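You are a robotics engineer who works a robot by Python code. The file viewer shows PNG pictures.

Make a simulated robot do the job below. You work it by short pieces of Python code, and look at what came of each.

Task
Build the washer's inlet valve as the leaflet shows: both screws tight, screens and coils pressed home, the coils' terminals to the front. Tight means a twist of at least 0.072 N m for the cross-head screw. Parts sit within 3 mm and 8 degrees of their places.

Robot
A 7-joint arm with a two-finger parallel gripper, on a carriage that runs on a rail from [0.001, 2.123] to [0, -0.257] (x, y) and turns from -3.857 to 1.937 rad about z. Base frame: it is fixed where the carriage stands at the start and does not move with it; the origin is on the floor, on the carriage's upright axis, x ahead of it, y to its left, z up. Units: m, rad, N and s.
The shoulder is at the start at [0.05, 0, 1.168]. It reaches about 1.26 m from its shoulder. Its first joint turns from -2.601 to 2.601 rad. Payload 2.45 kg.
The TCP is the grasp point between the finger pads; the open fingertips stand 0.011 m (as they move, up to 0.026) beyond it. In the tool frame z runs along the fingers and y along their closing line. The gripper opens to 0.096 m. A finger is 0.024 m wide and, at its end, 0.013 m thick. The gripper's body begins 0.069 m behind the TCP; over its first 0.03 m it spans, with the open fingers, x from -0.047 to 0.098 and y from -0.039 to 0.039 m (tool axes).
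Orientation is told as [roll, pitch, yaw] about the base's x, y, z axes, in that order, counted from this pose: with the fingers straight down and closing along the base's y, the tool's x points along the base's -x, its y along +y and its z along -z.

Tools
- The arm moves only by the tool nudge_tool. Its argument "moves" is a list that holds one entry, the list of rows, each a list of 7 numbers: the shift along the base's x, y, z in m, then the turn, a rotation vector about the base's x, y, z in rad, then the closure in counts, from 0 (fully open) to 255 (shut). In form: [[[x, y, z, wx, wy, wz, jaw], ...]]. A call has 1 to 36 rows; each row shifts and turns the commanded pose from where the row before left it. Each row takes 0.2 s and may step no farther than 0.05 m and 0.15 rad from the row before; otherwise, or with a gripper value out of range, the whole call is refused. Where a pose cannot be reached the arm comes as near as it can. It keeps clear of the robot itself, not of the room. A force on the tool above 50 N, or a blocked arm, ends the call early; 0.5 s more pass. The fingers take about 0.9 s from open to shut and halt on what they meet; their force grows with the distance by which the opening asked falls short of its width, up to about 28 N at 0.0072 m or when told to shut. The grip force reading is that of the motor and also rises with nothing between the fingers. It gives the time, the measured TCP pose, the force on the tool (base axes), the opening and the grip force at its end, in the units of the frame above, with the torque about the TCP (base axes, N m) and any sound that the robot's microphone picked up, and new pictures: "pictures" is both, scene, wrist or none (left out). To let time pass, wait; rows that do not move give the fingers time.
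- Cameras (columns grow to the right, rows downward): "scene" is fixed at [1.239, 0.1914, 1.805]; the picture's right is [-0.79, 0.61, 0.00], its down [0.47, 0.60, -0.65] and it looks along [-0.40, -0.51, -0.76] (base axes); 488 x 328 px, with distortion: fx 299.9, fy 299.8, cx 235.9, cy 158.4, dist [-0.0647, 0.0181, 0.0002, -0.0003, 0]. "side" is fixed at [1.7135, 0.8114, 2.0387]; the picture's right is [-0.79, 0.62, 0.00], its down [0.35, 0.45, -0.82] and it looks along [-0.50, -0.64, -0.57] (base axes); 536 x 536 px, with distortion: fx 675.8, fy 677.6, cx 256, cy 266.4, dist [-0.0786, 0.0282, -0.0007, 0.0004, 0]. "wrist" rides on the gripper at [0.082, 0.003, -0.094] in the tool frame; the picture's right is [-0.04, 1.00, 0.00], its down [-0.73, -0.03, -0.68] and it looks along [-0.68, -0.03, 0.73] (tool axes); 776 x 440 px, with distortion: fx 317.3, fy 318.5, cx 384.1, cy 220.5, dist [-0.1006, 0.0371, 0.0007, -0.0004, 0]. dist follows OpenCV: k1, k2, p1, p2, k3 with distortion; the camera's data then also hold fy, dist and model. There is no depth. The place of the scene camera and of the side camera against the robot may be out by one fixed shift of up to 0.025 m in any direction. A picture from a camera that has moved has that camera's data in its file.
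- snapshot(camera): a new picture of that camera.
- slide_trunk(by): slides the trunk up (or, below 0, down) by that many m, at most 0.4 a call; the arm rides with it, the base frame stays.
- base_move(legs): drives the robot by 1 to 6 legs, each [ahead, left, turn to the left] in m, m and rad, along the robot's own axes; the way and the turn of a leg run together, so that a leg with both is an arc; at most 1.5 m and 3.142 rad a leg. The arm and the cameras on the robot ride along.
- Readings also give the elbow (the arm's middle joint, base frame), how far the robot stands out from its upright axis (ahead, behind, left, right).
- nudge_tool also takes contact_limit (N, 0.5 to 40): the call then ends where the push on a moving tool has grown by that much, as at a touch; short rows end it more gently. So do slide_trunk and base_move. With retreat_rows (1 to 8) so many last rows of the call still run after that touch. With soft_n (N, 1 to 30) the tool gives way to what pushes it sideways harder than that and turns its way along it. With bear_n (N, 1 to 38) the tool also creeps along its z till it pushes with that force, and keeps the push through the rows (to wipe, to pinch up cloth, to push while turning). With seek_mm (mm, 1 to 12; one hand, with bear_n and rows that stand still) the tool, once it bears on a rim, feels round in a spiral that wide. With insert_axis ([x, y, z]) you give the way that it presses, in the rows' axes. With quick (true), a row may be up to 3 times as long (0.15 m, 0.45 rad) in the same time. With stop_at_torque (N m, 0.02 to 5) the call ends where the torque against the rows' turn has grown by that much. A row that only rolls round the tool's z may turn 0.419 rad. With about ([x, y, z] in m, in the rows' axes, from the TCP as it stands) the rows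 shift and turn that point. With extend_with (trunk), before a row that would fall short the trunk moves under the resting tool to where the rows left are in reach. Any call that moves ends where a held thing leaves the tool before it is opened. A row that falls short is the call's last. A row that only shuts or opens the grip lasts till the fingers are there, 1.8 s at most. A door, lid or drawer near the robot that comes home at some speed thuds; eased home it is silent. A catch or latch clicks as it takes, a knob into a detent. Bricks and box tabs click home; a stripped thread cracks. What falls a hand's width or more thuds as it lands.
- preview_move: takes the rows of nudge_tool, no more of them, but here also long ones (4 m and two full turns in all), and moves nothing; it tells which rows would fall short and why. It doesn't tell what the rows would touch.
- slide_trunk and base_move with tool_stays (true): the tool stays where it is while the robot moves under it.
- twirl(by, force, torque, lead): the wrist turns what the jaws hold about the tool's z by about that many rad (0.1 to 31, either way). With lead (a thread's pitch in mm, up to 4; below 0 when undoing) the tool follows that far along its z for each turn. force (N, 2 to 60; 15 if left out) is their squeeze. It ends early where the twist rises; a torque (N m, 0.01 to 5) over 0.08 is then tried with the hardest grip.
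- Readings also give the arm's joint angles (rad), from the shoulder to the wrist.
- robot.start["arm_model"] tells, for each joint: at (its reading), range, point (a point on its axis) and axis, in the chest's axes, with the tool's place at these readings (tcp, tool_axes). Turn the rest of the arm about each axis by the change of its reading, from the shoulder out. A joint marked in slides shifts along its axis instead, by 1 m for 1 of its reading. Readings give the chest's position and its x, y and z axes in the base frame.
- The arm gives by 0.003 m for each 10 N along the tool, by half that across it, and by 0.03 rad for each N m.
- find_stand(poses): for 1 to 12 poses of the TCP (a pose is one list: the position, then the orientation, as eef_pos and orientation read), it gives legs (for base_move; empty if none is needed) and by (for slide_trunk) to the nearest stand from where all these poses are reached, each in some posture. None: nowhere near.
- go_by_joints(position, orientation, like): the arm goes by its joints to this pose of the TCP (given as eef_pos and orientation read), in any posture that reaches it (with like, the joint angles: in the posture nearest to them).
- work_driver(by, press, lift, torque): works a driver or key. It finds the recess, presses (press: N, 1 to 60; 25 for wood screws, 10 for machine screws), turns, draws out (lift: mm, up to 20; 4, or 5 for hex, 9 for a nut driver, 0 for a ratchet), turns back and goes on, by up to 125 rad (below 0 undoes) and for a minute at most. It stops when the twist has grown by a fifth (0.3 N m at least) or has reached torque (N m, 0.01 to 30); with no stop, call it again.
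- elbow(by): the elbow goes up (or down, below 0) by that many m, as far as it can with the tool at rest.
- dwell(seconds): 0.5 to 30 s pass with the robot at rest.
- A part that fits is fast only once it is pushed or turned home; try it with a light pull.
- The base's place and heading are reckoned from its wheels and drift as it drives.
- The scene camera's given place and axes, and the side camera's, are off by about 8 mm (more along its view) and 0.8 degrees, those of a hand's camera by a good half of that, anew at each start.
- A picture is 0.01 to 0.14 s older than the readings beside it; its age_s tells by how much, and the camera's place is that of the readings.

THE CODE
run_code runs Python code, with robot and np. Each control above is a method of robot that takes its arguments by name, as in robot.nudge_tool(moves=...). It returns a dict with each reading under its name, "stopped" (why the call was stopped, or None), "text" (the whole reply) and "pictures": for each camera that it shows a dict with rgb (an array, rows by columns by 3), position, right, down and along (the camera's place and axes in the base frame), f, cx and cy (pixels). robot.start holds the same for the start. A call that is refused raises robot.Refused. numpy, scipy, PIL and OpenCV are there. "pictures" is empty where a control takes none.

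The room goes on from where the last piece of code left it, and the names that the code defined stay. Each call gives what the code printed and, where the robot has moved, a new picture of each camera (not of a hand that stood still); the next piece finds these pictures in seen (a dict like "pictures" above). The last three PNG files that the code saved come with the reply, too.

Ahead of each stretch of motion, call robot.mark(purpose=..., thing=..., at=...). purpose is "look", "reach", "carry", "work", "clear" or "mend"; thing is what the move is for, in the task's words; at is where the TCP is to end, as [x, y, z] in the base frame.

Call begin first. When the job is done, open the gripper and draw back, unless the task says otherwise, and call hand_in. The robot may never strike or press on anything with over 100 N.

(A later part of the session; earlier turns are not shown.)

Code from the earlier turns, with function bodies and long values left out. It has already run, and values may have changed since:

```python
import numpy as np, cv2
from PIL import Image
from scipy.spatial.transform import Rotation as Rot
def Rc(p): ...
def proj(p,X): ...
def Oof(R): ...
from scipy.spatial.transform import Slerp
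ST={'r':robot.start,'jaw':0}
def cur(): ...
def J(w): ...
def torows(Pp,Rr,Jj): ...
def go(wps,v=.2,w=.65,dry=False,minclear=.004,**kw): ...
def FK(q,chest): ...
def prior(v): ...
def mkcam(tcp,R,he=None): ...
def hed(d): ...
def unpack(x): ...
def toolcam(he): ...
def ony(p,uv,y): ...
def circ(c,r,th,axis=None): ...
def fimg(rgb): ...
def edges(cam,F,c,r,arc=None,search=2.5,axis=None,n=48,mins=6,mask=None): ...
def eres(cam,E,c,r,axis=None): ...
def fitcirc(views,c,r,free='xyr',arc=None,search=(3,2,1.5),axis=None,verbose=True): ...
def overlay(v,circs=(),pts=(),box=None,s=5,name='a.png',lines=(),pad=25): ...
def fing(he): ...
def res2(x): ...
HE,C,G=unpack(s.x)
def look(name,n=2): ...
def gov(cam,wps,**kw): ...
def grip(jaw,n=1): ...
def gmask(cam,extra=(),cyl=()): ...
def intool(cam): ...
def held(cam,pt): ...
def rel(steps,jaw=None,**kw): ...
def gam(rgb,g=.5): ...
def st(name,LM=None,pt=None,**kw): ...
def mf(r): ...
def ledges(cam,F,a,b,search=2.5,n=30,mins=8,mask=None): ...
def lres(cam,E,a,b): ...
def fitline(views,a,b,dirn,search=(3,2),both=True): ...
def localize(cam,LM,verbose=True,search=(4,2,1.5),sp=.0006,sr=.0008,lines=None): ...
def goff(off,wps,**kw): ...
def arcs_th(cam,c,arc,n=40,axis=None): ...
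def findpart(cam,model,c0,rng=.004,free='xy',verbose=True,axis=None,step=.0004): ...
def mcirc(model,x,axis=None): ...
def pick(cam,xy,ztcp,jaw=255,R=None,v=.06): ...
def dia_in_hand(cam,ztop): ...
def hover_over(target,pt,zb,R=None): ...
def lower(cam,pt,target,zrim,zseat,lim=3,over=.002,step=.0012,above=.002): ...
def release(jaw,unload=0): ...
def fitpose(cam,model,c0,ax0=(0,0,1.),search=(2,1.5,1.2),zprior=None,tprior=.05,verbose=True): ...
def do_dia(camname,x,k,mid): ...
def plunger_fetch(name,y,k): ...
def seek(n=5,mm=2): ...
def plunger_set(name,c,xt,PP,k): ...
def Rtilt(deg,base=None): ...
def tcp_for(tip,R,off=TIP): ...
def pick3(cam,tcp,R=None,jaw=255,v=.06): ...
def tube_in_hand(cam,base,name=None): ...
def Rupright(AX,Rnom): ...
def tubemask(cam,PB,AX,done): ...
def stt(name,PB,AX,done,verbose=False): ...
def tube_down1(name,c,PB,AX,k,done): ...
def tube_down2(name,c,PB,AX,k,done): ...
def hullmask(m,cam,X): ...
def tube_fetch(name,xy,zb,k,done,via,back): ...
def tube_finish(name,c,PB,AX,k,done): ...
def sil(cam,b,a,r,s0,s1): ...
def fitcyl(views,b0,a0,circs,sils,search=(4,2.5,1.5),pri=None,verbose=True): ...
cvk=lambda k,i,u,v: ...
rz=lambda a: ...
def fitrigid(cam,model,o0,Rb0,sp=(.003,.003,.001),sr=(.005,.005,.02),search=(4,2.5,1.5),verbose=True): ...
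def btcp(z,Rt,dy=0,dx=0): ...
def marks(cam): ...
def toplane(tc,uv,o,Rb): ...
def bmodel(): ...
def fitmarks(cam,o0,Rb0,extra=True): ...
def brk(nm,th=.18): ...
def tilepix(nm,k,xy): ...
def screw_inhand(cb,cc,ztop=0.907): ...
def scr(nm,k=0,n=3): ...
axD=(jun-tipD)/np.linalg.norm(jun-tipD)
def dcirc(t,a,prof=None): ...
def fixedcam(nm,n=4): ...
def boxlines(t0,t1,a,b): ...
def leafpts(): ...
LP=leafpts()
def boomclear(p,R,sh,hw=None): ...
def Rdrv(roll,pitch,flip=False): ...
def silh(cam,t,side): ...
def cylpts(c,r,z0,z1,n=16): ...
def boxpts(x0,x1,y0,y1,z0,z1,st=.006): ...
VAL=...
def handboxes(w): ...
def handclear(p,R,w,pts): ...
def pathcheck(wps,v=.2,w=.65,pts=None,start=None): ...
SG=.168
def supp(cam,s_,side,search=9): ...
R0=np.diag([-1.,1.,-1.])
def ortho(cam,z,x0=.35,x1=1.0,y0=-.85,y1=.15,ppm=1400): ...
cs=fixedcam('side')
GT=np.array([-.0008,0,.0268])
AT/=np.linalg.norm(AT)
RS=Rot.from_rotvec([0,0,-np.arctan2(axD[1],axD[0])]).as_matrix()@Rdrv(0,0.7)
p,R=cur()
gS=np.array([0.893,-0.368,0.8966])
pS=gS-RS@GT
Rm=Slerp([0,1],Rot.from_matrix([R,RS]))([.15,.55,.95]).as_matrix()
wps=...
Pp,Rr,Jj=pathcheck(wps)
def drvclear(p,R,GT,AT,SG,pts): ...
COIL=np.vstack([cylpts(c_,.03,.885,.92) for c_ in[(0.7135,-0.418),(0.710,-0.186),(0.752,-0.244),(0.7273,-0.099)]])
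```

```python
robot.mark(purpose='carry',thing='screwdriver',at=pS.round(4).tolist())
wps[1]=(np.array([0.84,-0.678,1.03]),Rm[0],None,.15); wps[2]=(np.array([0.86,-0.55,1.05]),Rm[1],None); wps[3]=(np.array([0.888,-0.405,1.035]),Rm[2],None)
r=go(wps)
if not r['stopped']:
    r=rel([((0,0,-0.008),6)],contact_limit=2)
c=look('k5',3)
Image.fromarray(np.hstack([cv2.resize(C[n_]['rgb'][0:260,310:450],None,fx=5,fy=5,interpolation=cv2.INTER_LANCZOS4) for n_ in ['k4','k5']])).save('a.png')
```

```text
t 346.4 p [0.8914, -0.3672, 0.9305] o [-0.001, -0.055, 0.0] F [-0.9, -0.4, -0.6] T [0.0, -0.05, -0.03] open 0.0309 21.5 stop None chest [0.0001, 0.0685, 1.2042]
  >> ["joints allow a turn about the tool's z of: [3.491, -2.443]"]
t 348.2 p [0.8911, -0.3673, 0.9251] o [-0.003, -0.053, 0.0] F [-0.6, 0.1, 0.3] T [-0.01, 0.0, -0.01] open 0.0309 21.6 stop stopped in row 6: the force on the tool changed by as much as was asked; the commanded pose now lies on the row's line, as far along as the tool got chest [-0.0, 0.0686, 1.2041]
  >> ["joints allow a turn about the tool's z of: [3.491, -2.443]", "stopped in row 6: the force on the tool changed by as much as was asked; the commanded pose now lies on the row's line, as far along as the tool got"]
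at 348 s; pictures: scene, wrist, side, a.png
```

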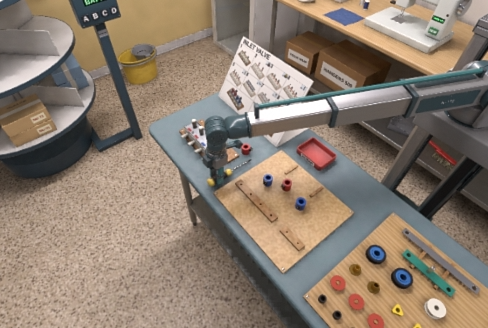

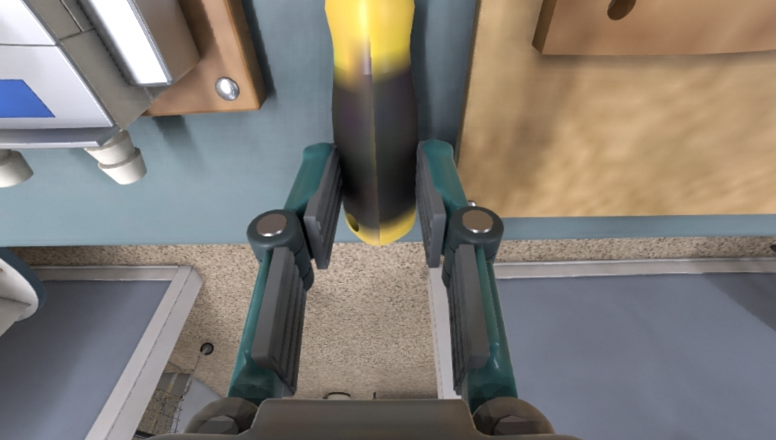

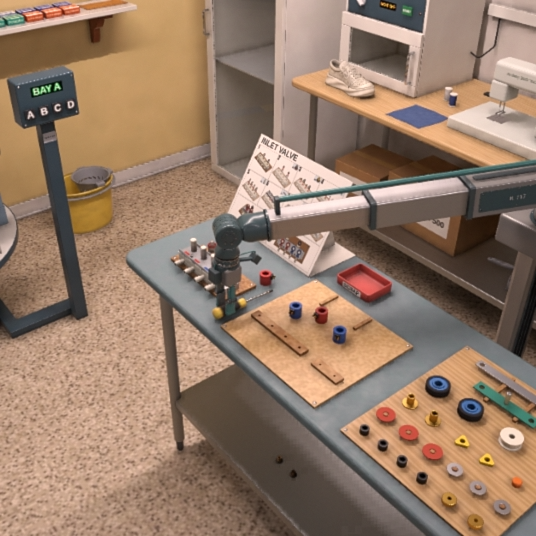

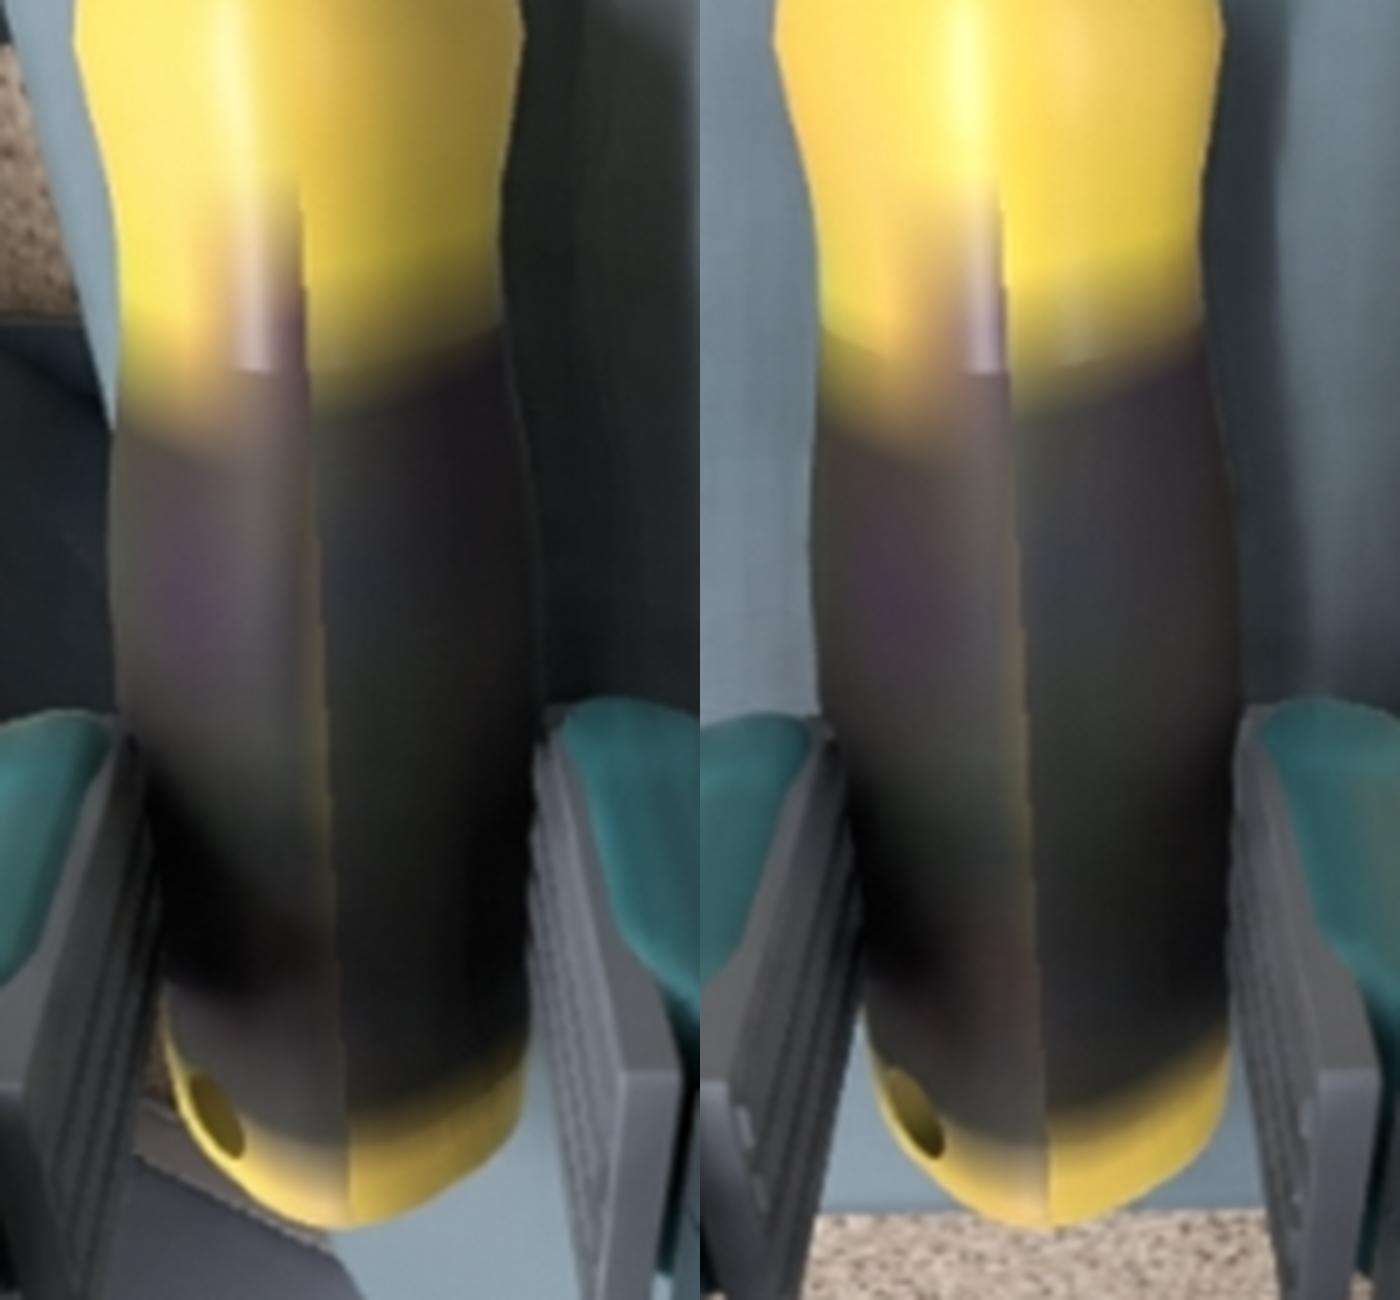

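```python
robot.mark(purpose='reach',thing='screwdriver',at=[0.893,-0.3673,0.9095])
r=grip(J(.0365))
c=look('k6',3)
Image.fromarray(np.hstack([cv2.resize(C[n_]['rgb'][0:260,310:450],None,fx=5,fy=5,interpolation=cv2.INTER_LANCZOS4) for n_ in ['k5','k6']])).save('a.png')
```

```text
t 349.1 p [0.8922, -0.3678, 0.9259] o [-0.001, -0.054, 0.007] F [0.2, 0.6, 0.6] T [-0.03, 0.03, 0.01] open 0.0365 0.1 stop None chest [-0.0, 0.0685, 1.2042]
  >> ['mean force: [0.16, -0.38, 0.11]', "joints allow a turn about the tool's z of: [3.491, -2.443]"]
at 349 s; pictures: scene, wrist, side, a.png
```

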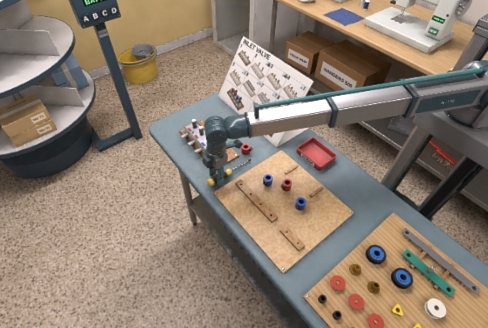

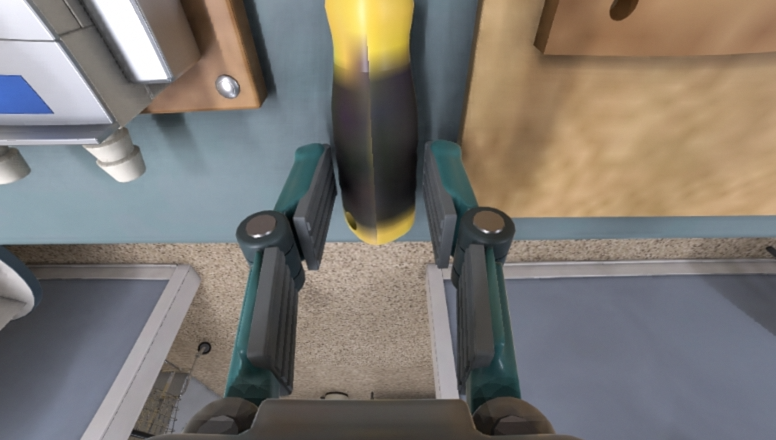

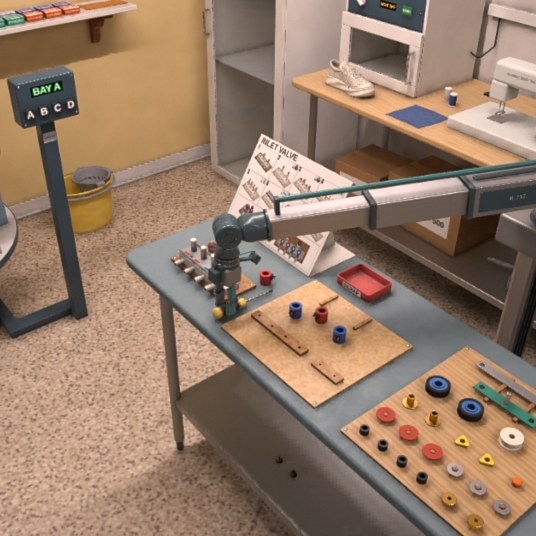

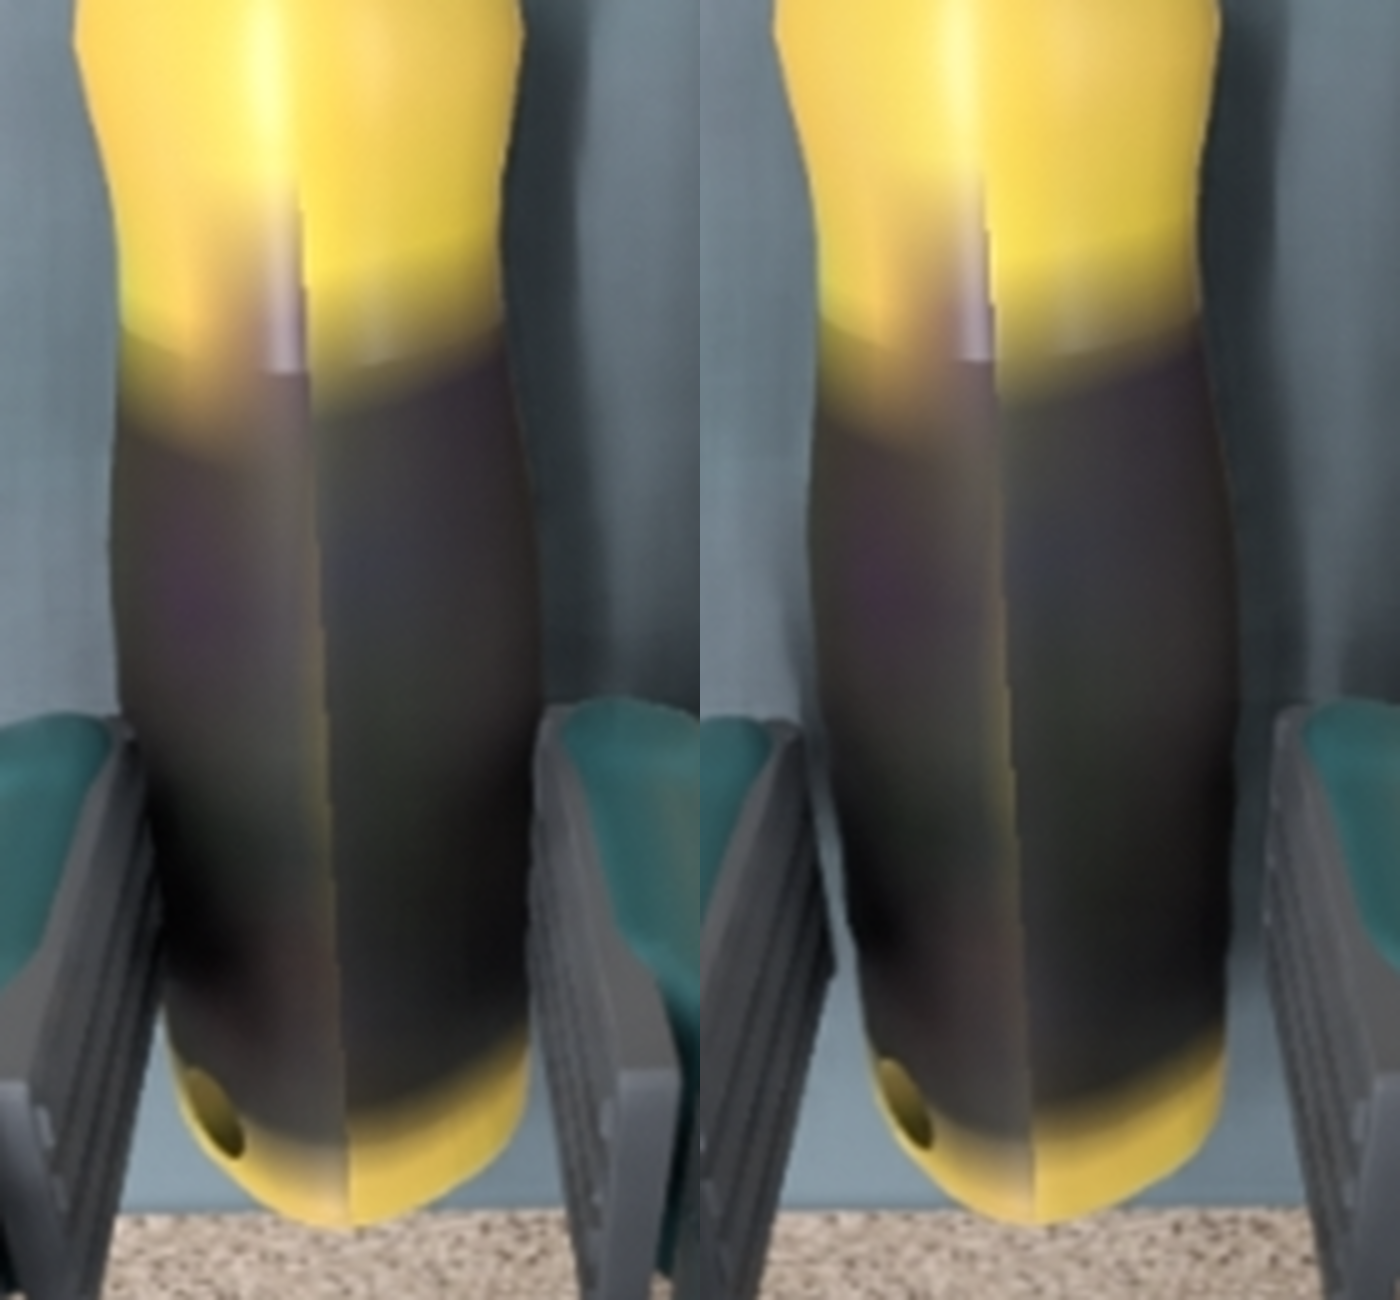

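```python
r=rel([((0.0008,-0.0003,-0.009),2),((0,0,-0.008),3)],contact_limit=3)
r=grip(255)
c=look('k7',3)
Image.fromarray(np.hstack([cv2.resize(C[n_]['rgb'][0:300,310:450],None,fx=5,fy=5,interpolation=cv2.INTER_LANCZOS4) for n_ in ['k6','k7']])).save('a.png')
print(c['tcp'],Oof(c['R']))
```

```text
t 350.5 p [0.8925, -0.3685, 0.9078] o [-0.001, -0.054, 0.007] F [1.3, 0.1, -0.3] T [0.01, 0.04, 0.02] open 0.0365 0.1 stop None chest [-0.0, 0.0685, 1.2042]
  >> ["joints allow a turn about the tool's z of: [3.491, -2.443]"]
t 351.2 p [0.8925, -0.3685, 0.9079] o [-0.003, -0.054, 0.007] F [-0.1, -0.4, 1.4] T [0.03, 0.01, 0.0] open 0.0333 28.3 stop None chest [-0.0, 0.0685, 1.2042]
  >> ['mean force: [0.01, -0.18, 0.38]', "joints allow a turn about the tool's z of: [3.491, -2.443]"]
[ 0.8929119  -0.36860532  0.90769924] [-0.00277579 -0.05400231  0.0064496 ]
at 351 s; pictures: scene, wrist, side, a.png
```

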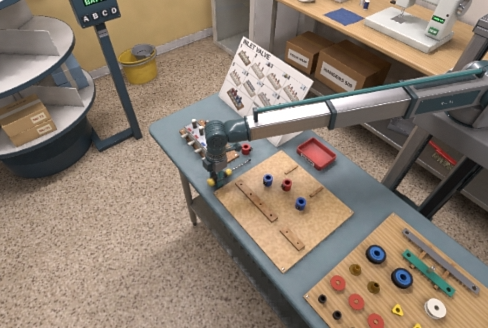

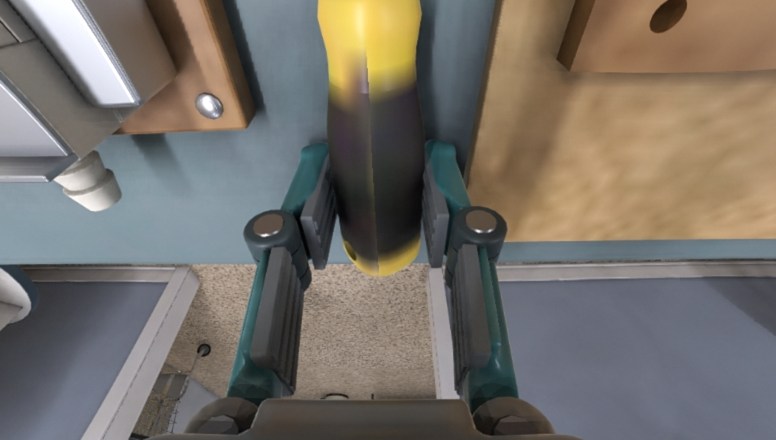

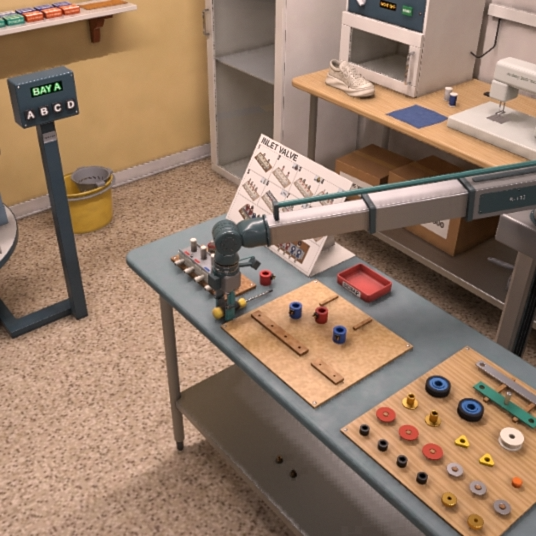

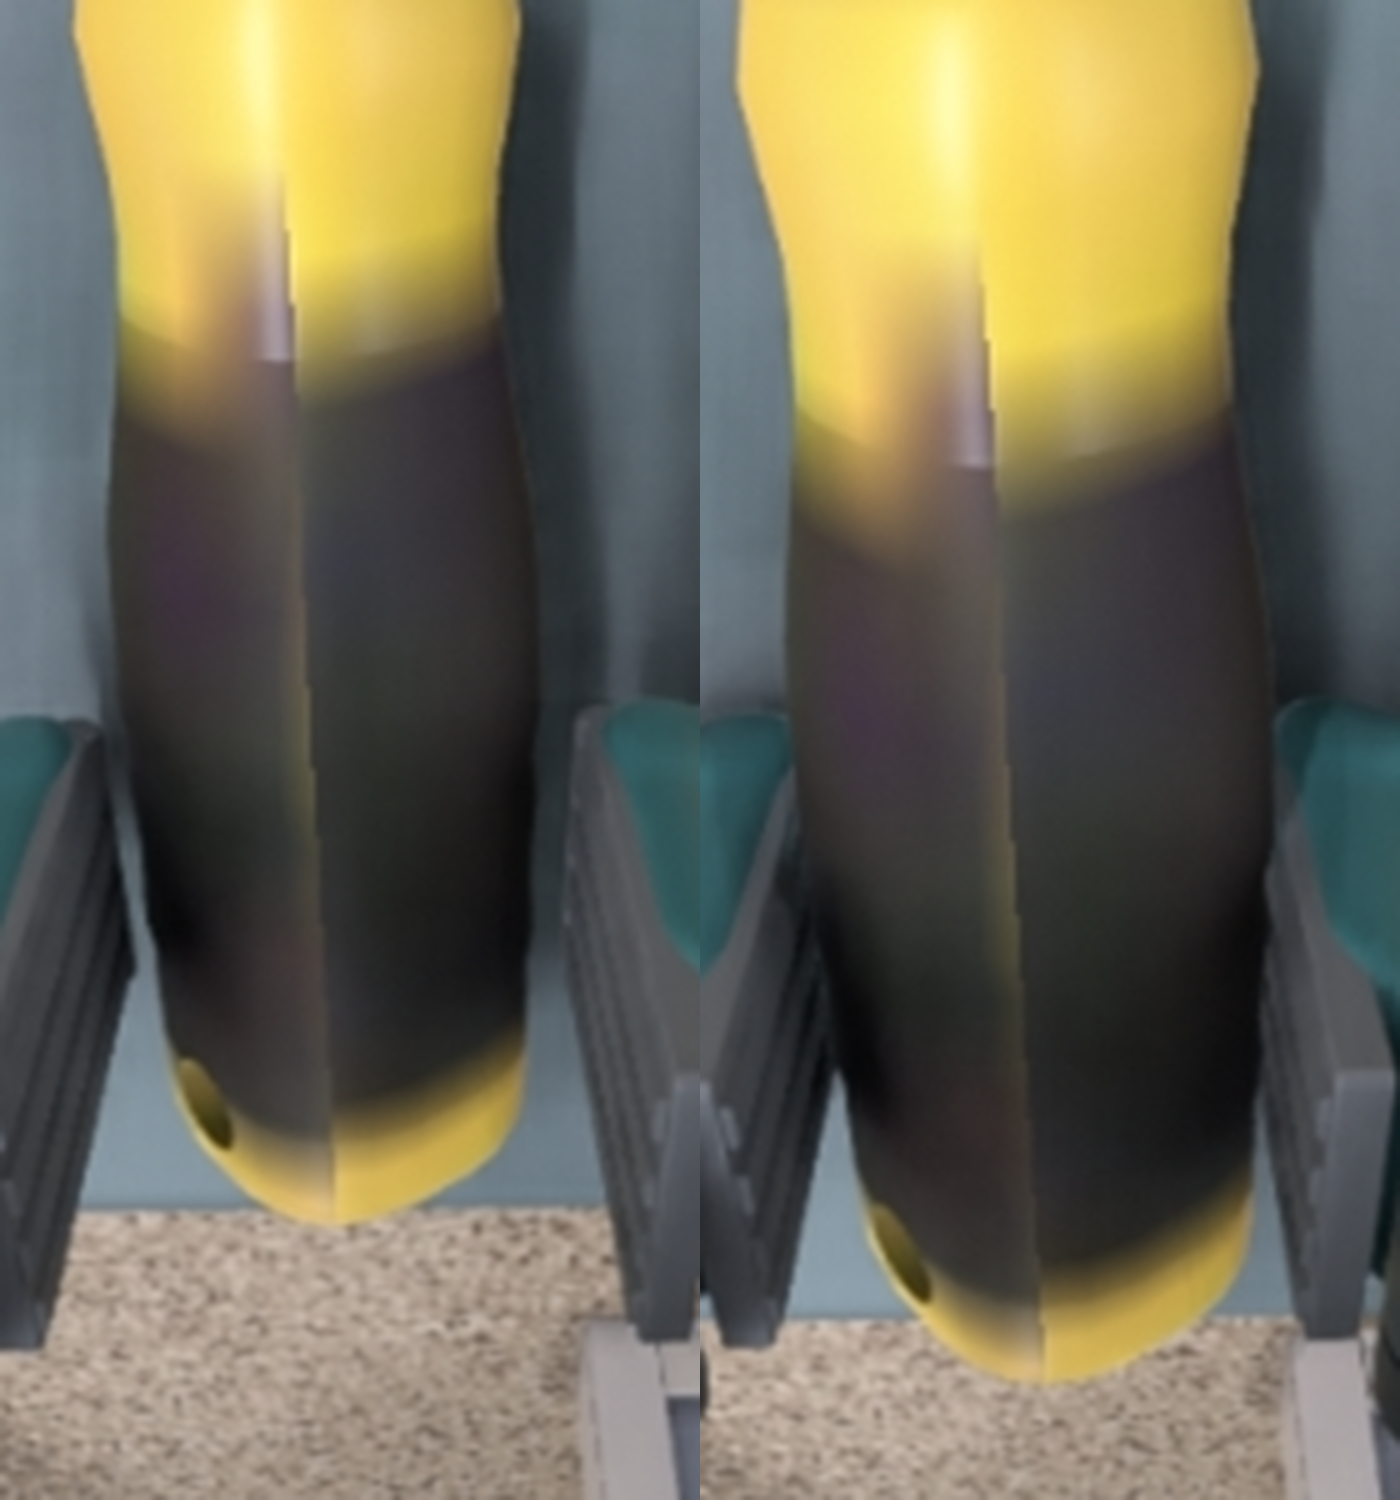

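```python
GT=np.array([0,0,.0105]); AT=np.array([-1,0,-.013]); AT/=np.linalg.norm(AT); SG=.168
def Rp(tau): return Rot.from_rotvec([0,-np.radians(tau),0]).as_matrix()@R0   # tool z tilted toward +x by tau
print(Rp(90)[:,2],Rp(90)@AT)
gp=lambda g_,tau:np.array(g_)-Rp(tau)@GT
p,R=cur()
GP=np.array([0.975,-0.35,1.02])
wps=[(p+[0,0,.03],R,None,.08),(gp([0.915,-0.36,1.01],30),Rp(30),None),(gp([0.96,-0.352,1.07],65),Rp(65),None),(gp([0.98,-0.35,1.068],88),Rp(88),None),(gp(GP,89),Rp(89),None,.08)]
RACK=np.vstack([boxpts(.82,.85,-.315,-.115,.888,.897),boxpts(.6,.935,-.331,-.25,.881,.888,.01)])
OBST=np.vstack([VAL,COIL,RACK])
Pp,Rr,Jj=pathcheck(wps,pts=OBST)
print([ (p_+R_@(GT-AT*SG))[[0,2]].round(3).tolist() for p_,R_ in zip(Pp,Rr)])
rows=torows(Pp,Rr,Jj)
piv=[(gp(GP,t_),Rp(t_),None) for t_ in (60,30,0)]
P2,R2,J2=pathcheck(piv,w=.45,pts=OBST,start=(Pp[-1],Rr[-1]))
print(robot.preview_move(moves=[rows])['text'])
print(robot.preview_move(moves=[rows+torows(P2[::2],R2[::2],J2[::2])])['text'])
```

```text
[ 1.00000000e+00  0.00000000e+00 -2.22044605e-16] [-0.0129989   0.          0.99991551]
18 rows boom (0.0893, 0.9419, 0.8191) hand [23 23 27 39 56 76 92 92 89 87 87 88 85 77 68 58 46 32 27]
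[[0.725, 0.886], [0.725, 0.891], [0.725, 0.906], [0.729, 0.916], [0.738, 0.918], [0.75, 0.92], [0.766, 0.922], [0.786, 0.92], [0.809, 0.916], [0.835, 0.914], [0.862, 0.914], [0.89, 0.914], [0.918, 0.909], [0.945, 0.903], [0.969, 0.899], [0.976, 0.887], [0.975, 0.871], [0.974, 0.857], [0.974, 0.852]]
19 rows boom (0.0893, 1.0162, 0.8297) hand [ 27  31  40  48  53  59  65  71  79  87  91  98 106 114 119 119 119 119
 120 120]
every row is in reach
every row is in reach
at 351 s; pictures: scene, wrist, side
```

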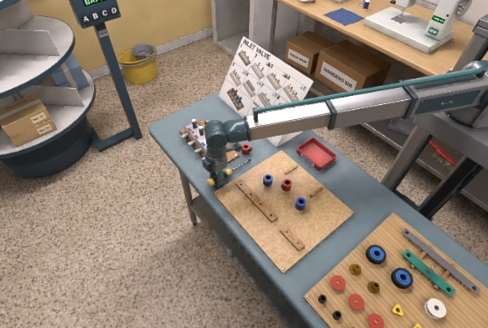

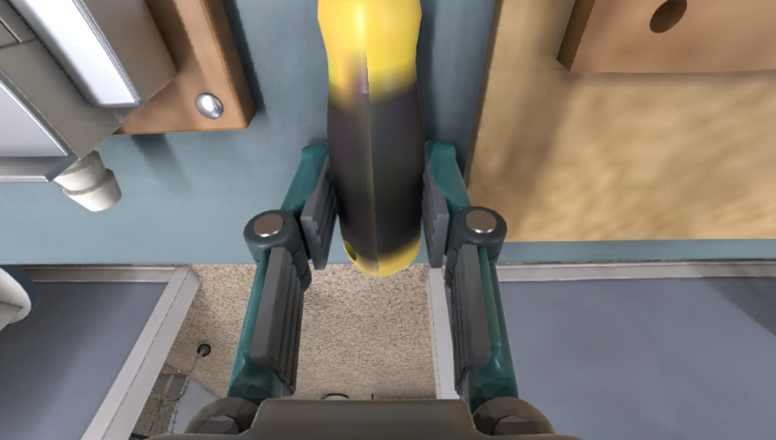

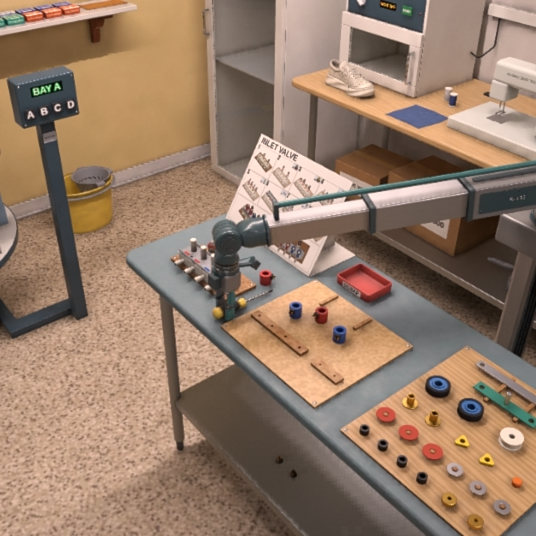

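```python
robot.mark(purpose='carry',thing='screwdriver',at=gp(GP,89).round(4).tolist())
wps=[(p+[0,0,.03],R,None,.08),(gp([0.918,-0.36,1.012],30),Rp(30),None),(gp([0.968,-0.352,1.073],65),Rp(65),None),(gp([0.992,-0.35,1.07],89),Rp(89),None),(gp(GP+[.002,0,0],89),Rp(89),None,.07)]
r=go(wps)
c=look('k8',3); print(ST['r']['joint angles'])
cs=fixedcam('side'); p,R=cur()
overlay(cs,pts=np.array([p+R@(GT-AT*s_) for s_ in(0,.068,.168)]),box=[150,210,300,390],s=7,name='a.png');
```

```text
t 355.6 p [0.9648, -0.3486, 1.0196] o [-0.029, -1.553, 0.028] F [0.1, -0.5, -1.6] T [0.0, 0.04, -0.01] open 0.0333 28.1 stop None chest [0.0001, 0.0685, 1.2042]
  >> ["joints allow a turn about the tool's z of: [4.887, -1.047]"]
[0.539, 1.353, 0.187, 0.187, 1.89, -0.571, -1.957]
a.png box [150, 210, 300, 390] s 7
at 356 s; pictures: scene, wrist, side, a.png
```

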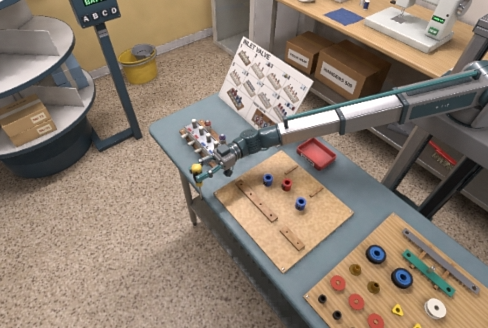

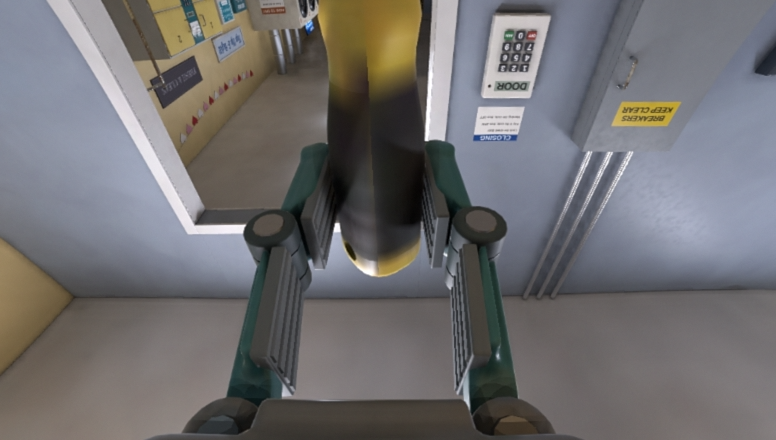

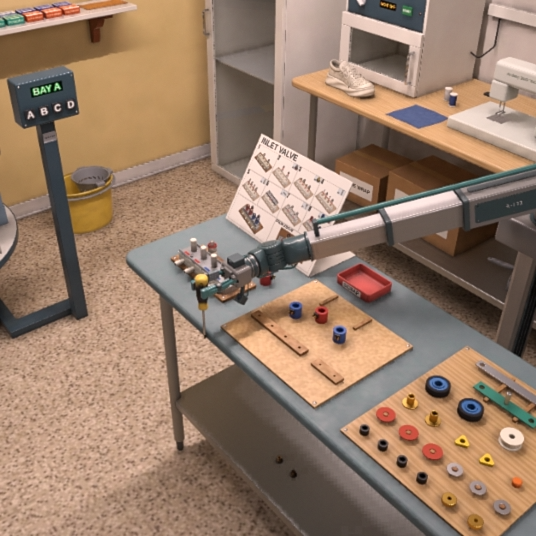

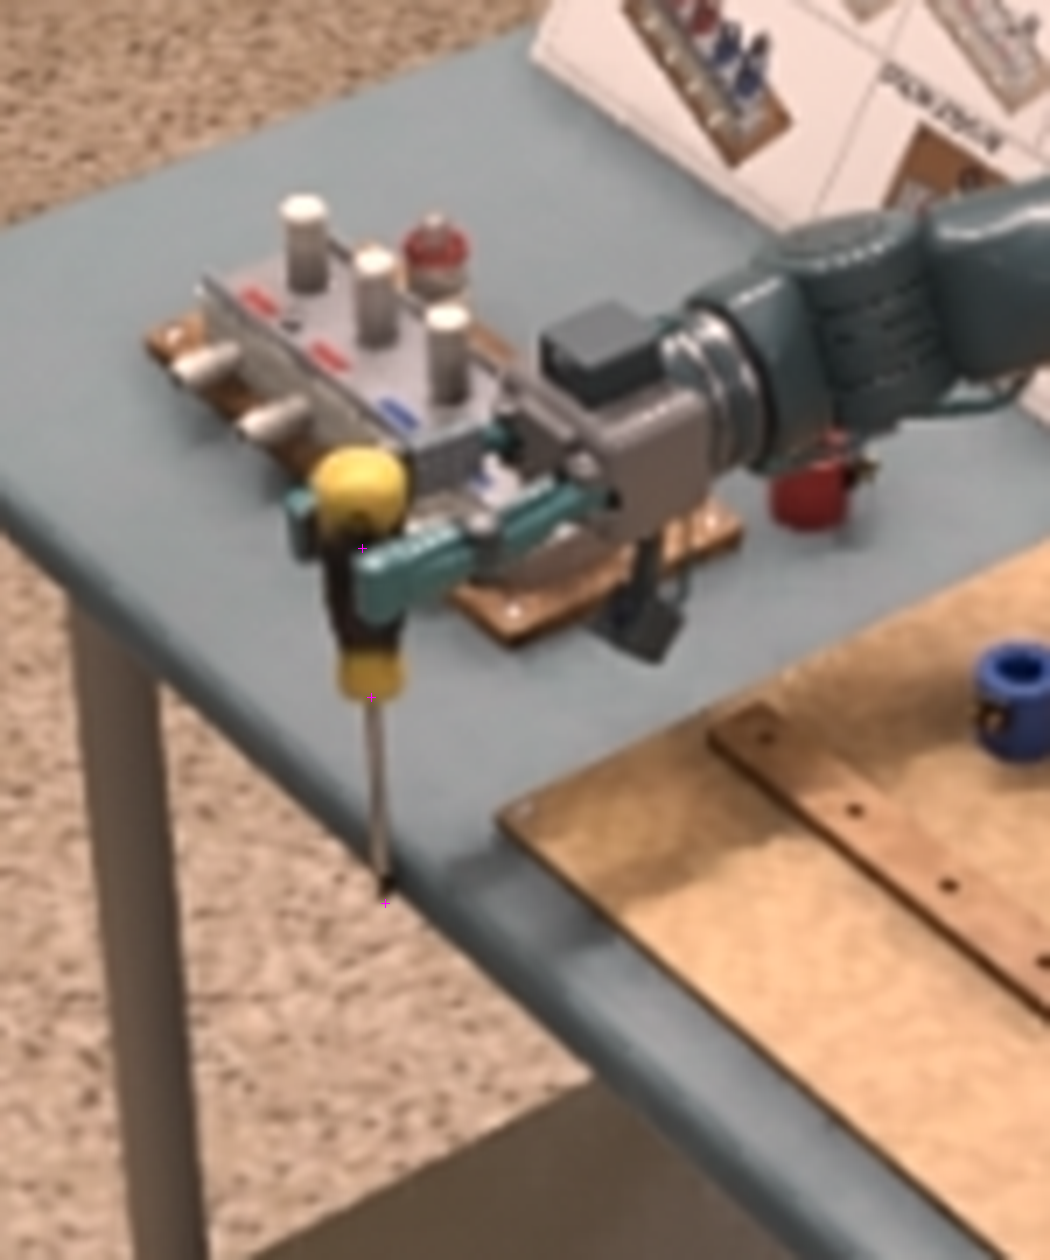

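```python
GP=np.array([0.975,-0.3486,1.012])
robot.mark(purpose='work',thing='screwdriver',at=gp(GP,0).round(4).tolist())
r=go([(gp(GP,t_),Rp(t_),None) for t_ in (80,65,50)],w=.4,contact_limit=9)
c=look('k9',3); print(ST['r']['joint angles'])
cs=fixedcam('side'); p,R=cur()
overlay(cs,pts=np.array([GP,GP-[0,0,.168]]),box=[150,210,300,390],s=7,name='a.png');
```

```text
t 358.3 p [0.9681, -0.3509, 1.0191] o [0.005, -0.879, -0.004] F [0.7, 0.0, 0.1] T [0.01, -0.27, -0.01] open 0.0302 28.1 stop None chest [0.0001, 0.0685, 1.2042]
  >> ["joints allow a turn about the tool's z of: [3.665, -2.269]"]
[0.511, 1.517, 0.201, 0.201, 0.564, -0.789, -0.759]
a.png box [150, 210, 300, 390] s 7
at 358 s; pictures: scene, wrist, side, a.png
```

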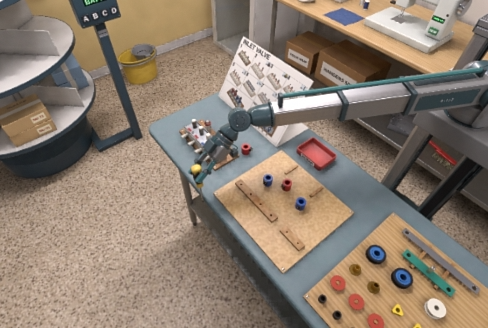

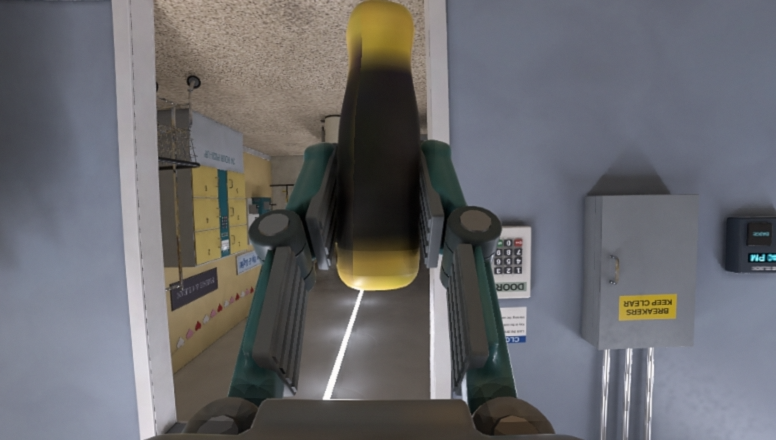

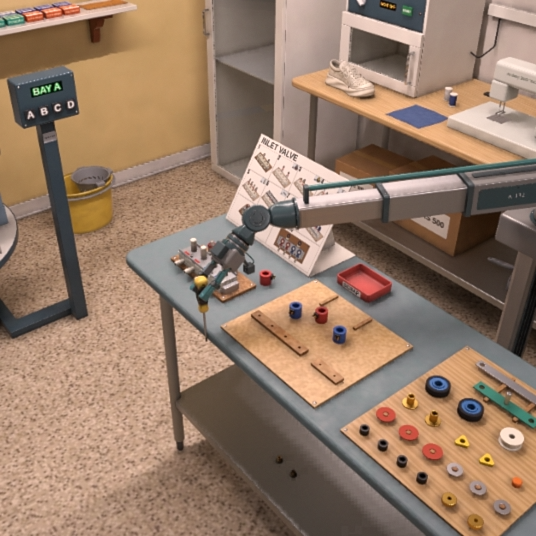

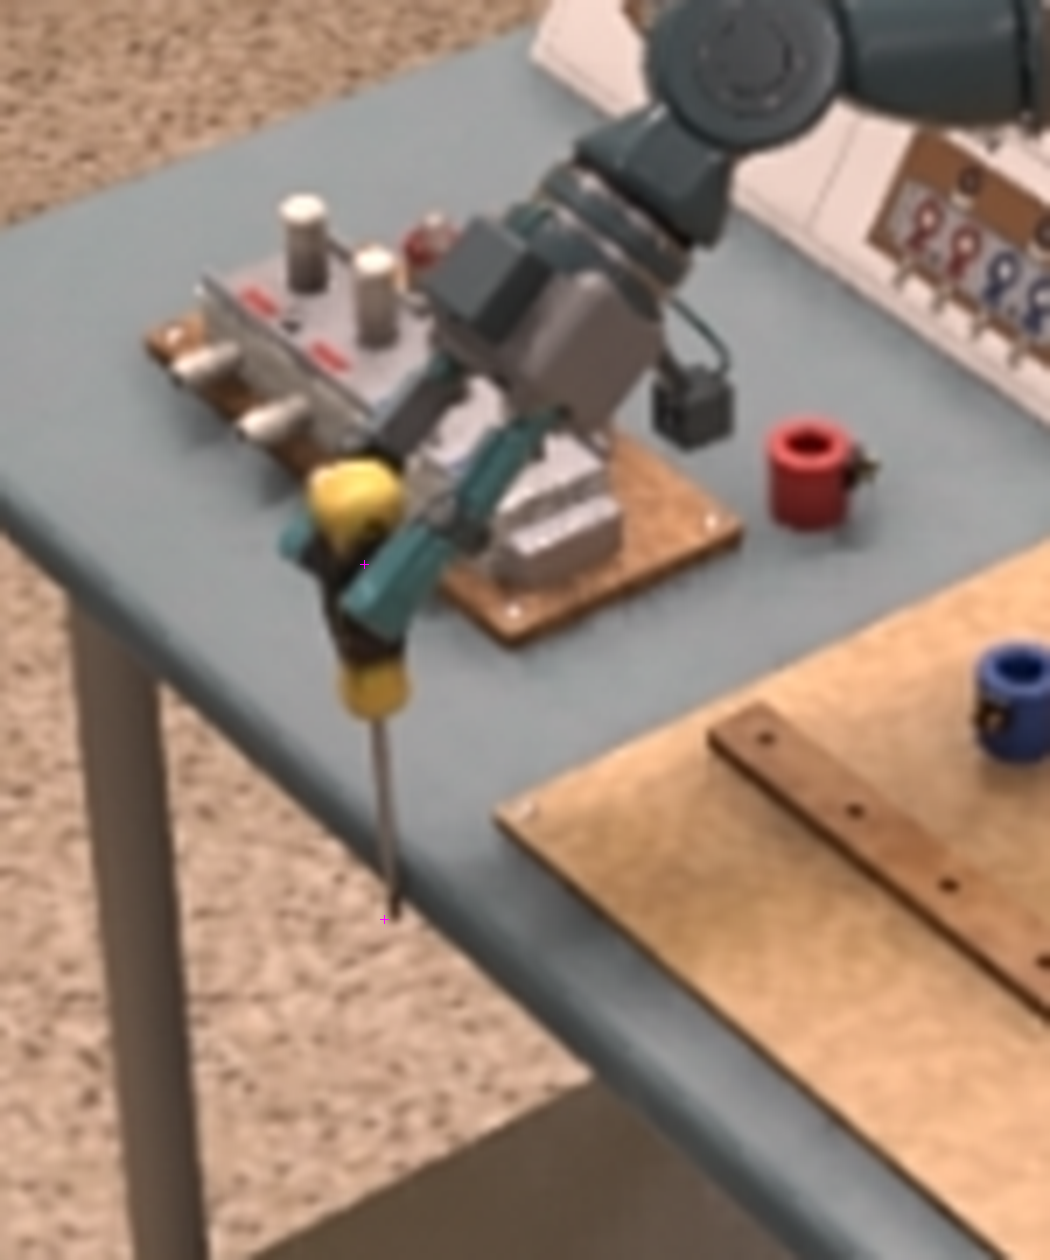

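```python
GP=GP+[0.0005,-0.001,0]
r=go([(gp(GP,t_),Rp(t_),None) for t_ in (35,18,0)],w=.4,contact_limit=9)
c=look('k10',4); print(ST['r']['joint angles'])
cs=fixedcam('side'); p,R=cur()
overlay(cs,pts=np.array([p+R@[0,0,z_] for z_ in(-.0245,.0105,.0785,.1785)]),box=[150,210,300,390],s=7,name='a.png');
t=intool(c)
overlay(t,dcirc(np.array([0,0,.1785]),np.array([0,0,-1.])),box=[320,0,440,300],s=5,name='b.png');
```

```text
t 361.3 p [0.976, -0.3496, 1.022] o [0.0, 0.008, -0.001] F [1.6, 0.7, -1.2] T [0.0, -0.29, 0.04] open 0.0291 28.0 stop None chest [0.0003, 0.0684, 1.2042]
  >> ["joints allow a turn about the tool's z of: [3.316, -2.443]"]
[0.424, 1.606, 0.279, 0.279, -0.002, -1.611, -0.422]
a.png box [150, 210, 300, 390] s 7
b.png box [320, 0, 440, 300] s 5
at 361 s; pictures: scene, wrist, side, a.png, b.png
```

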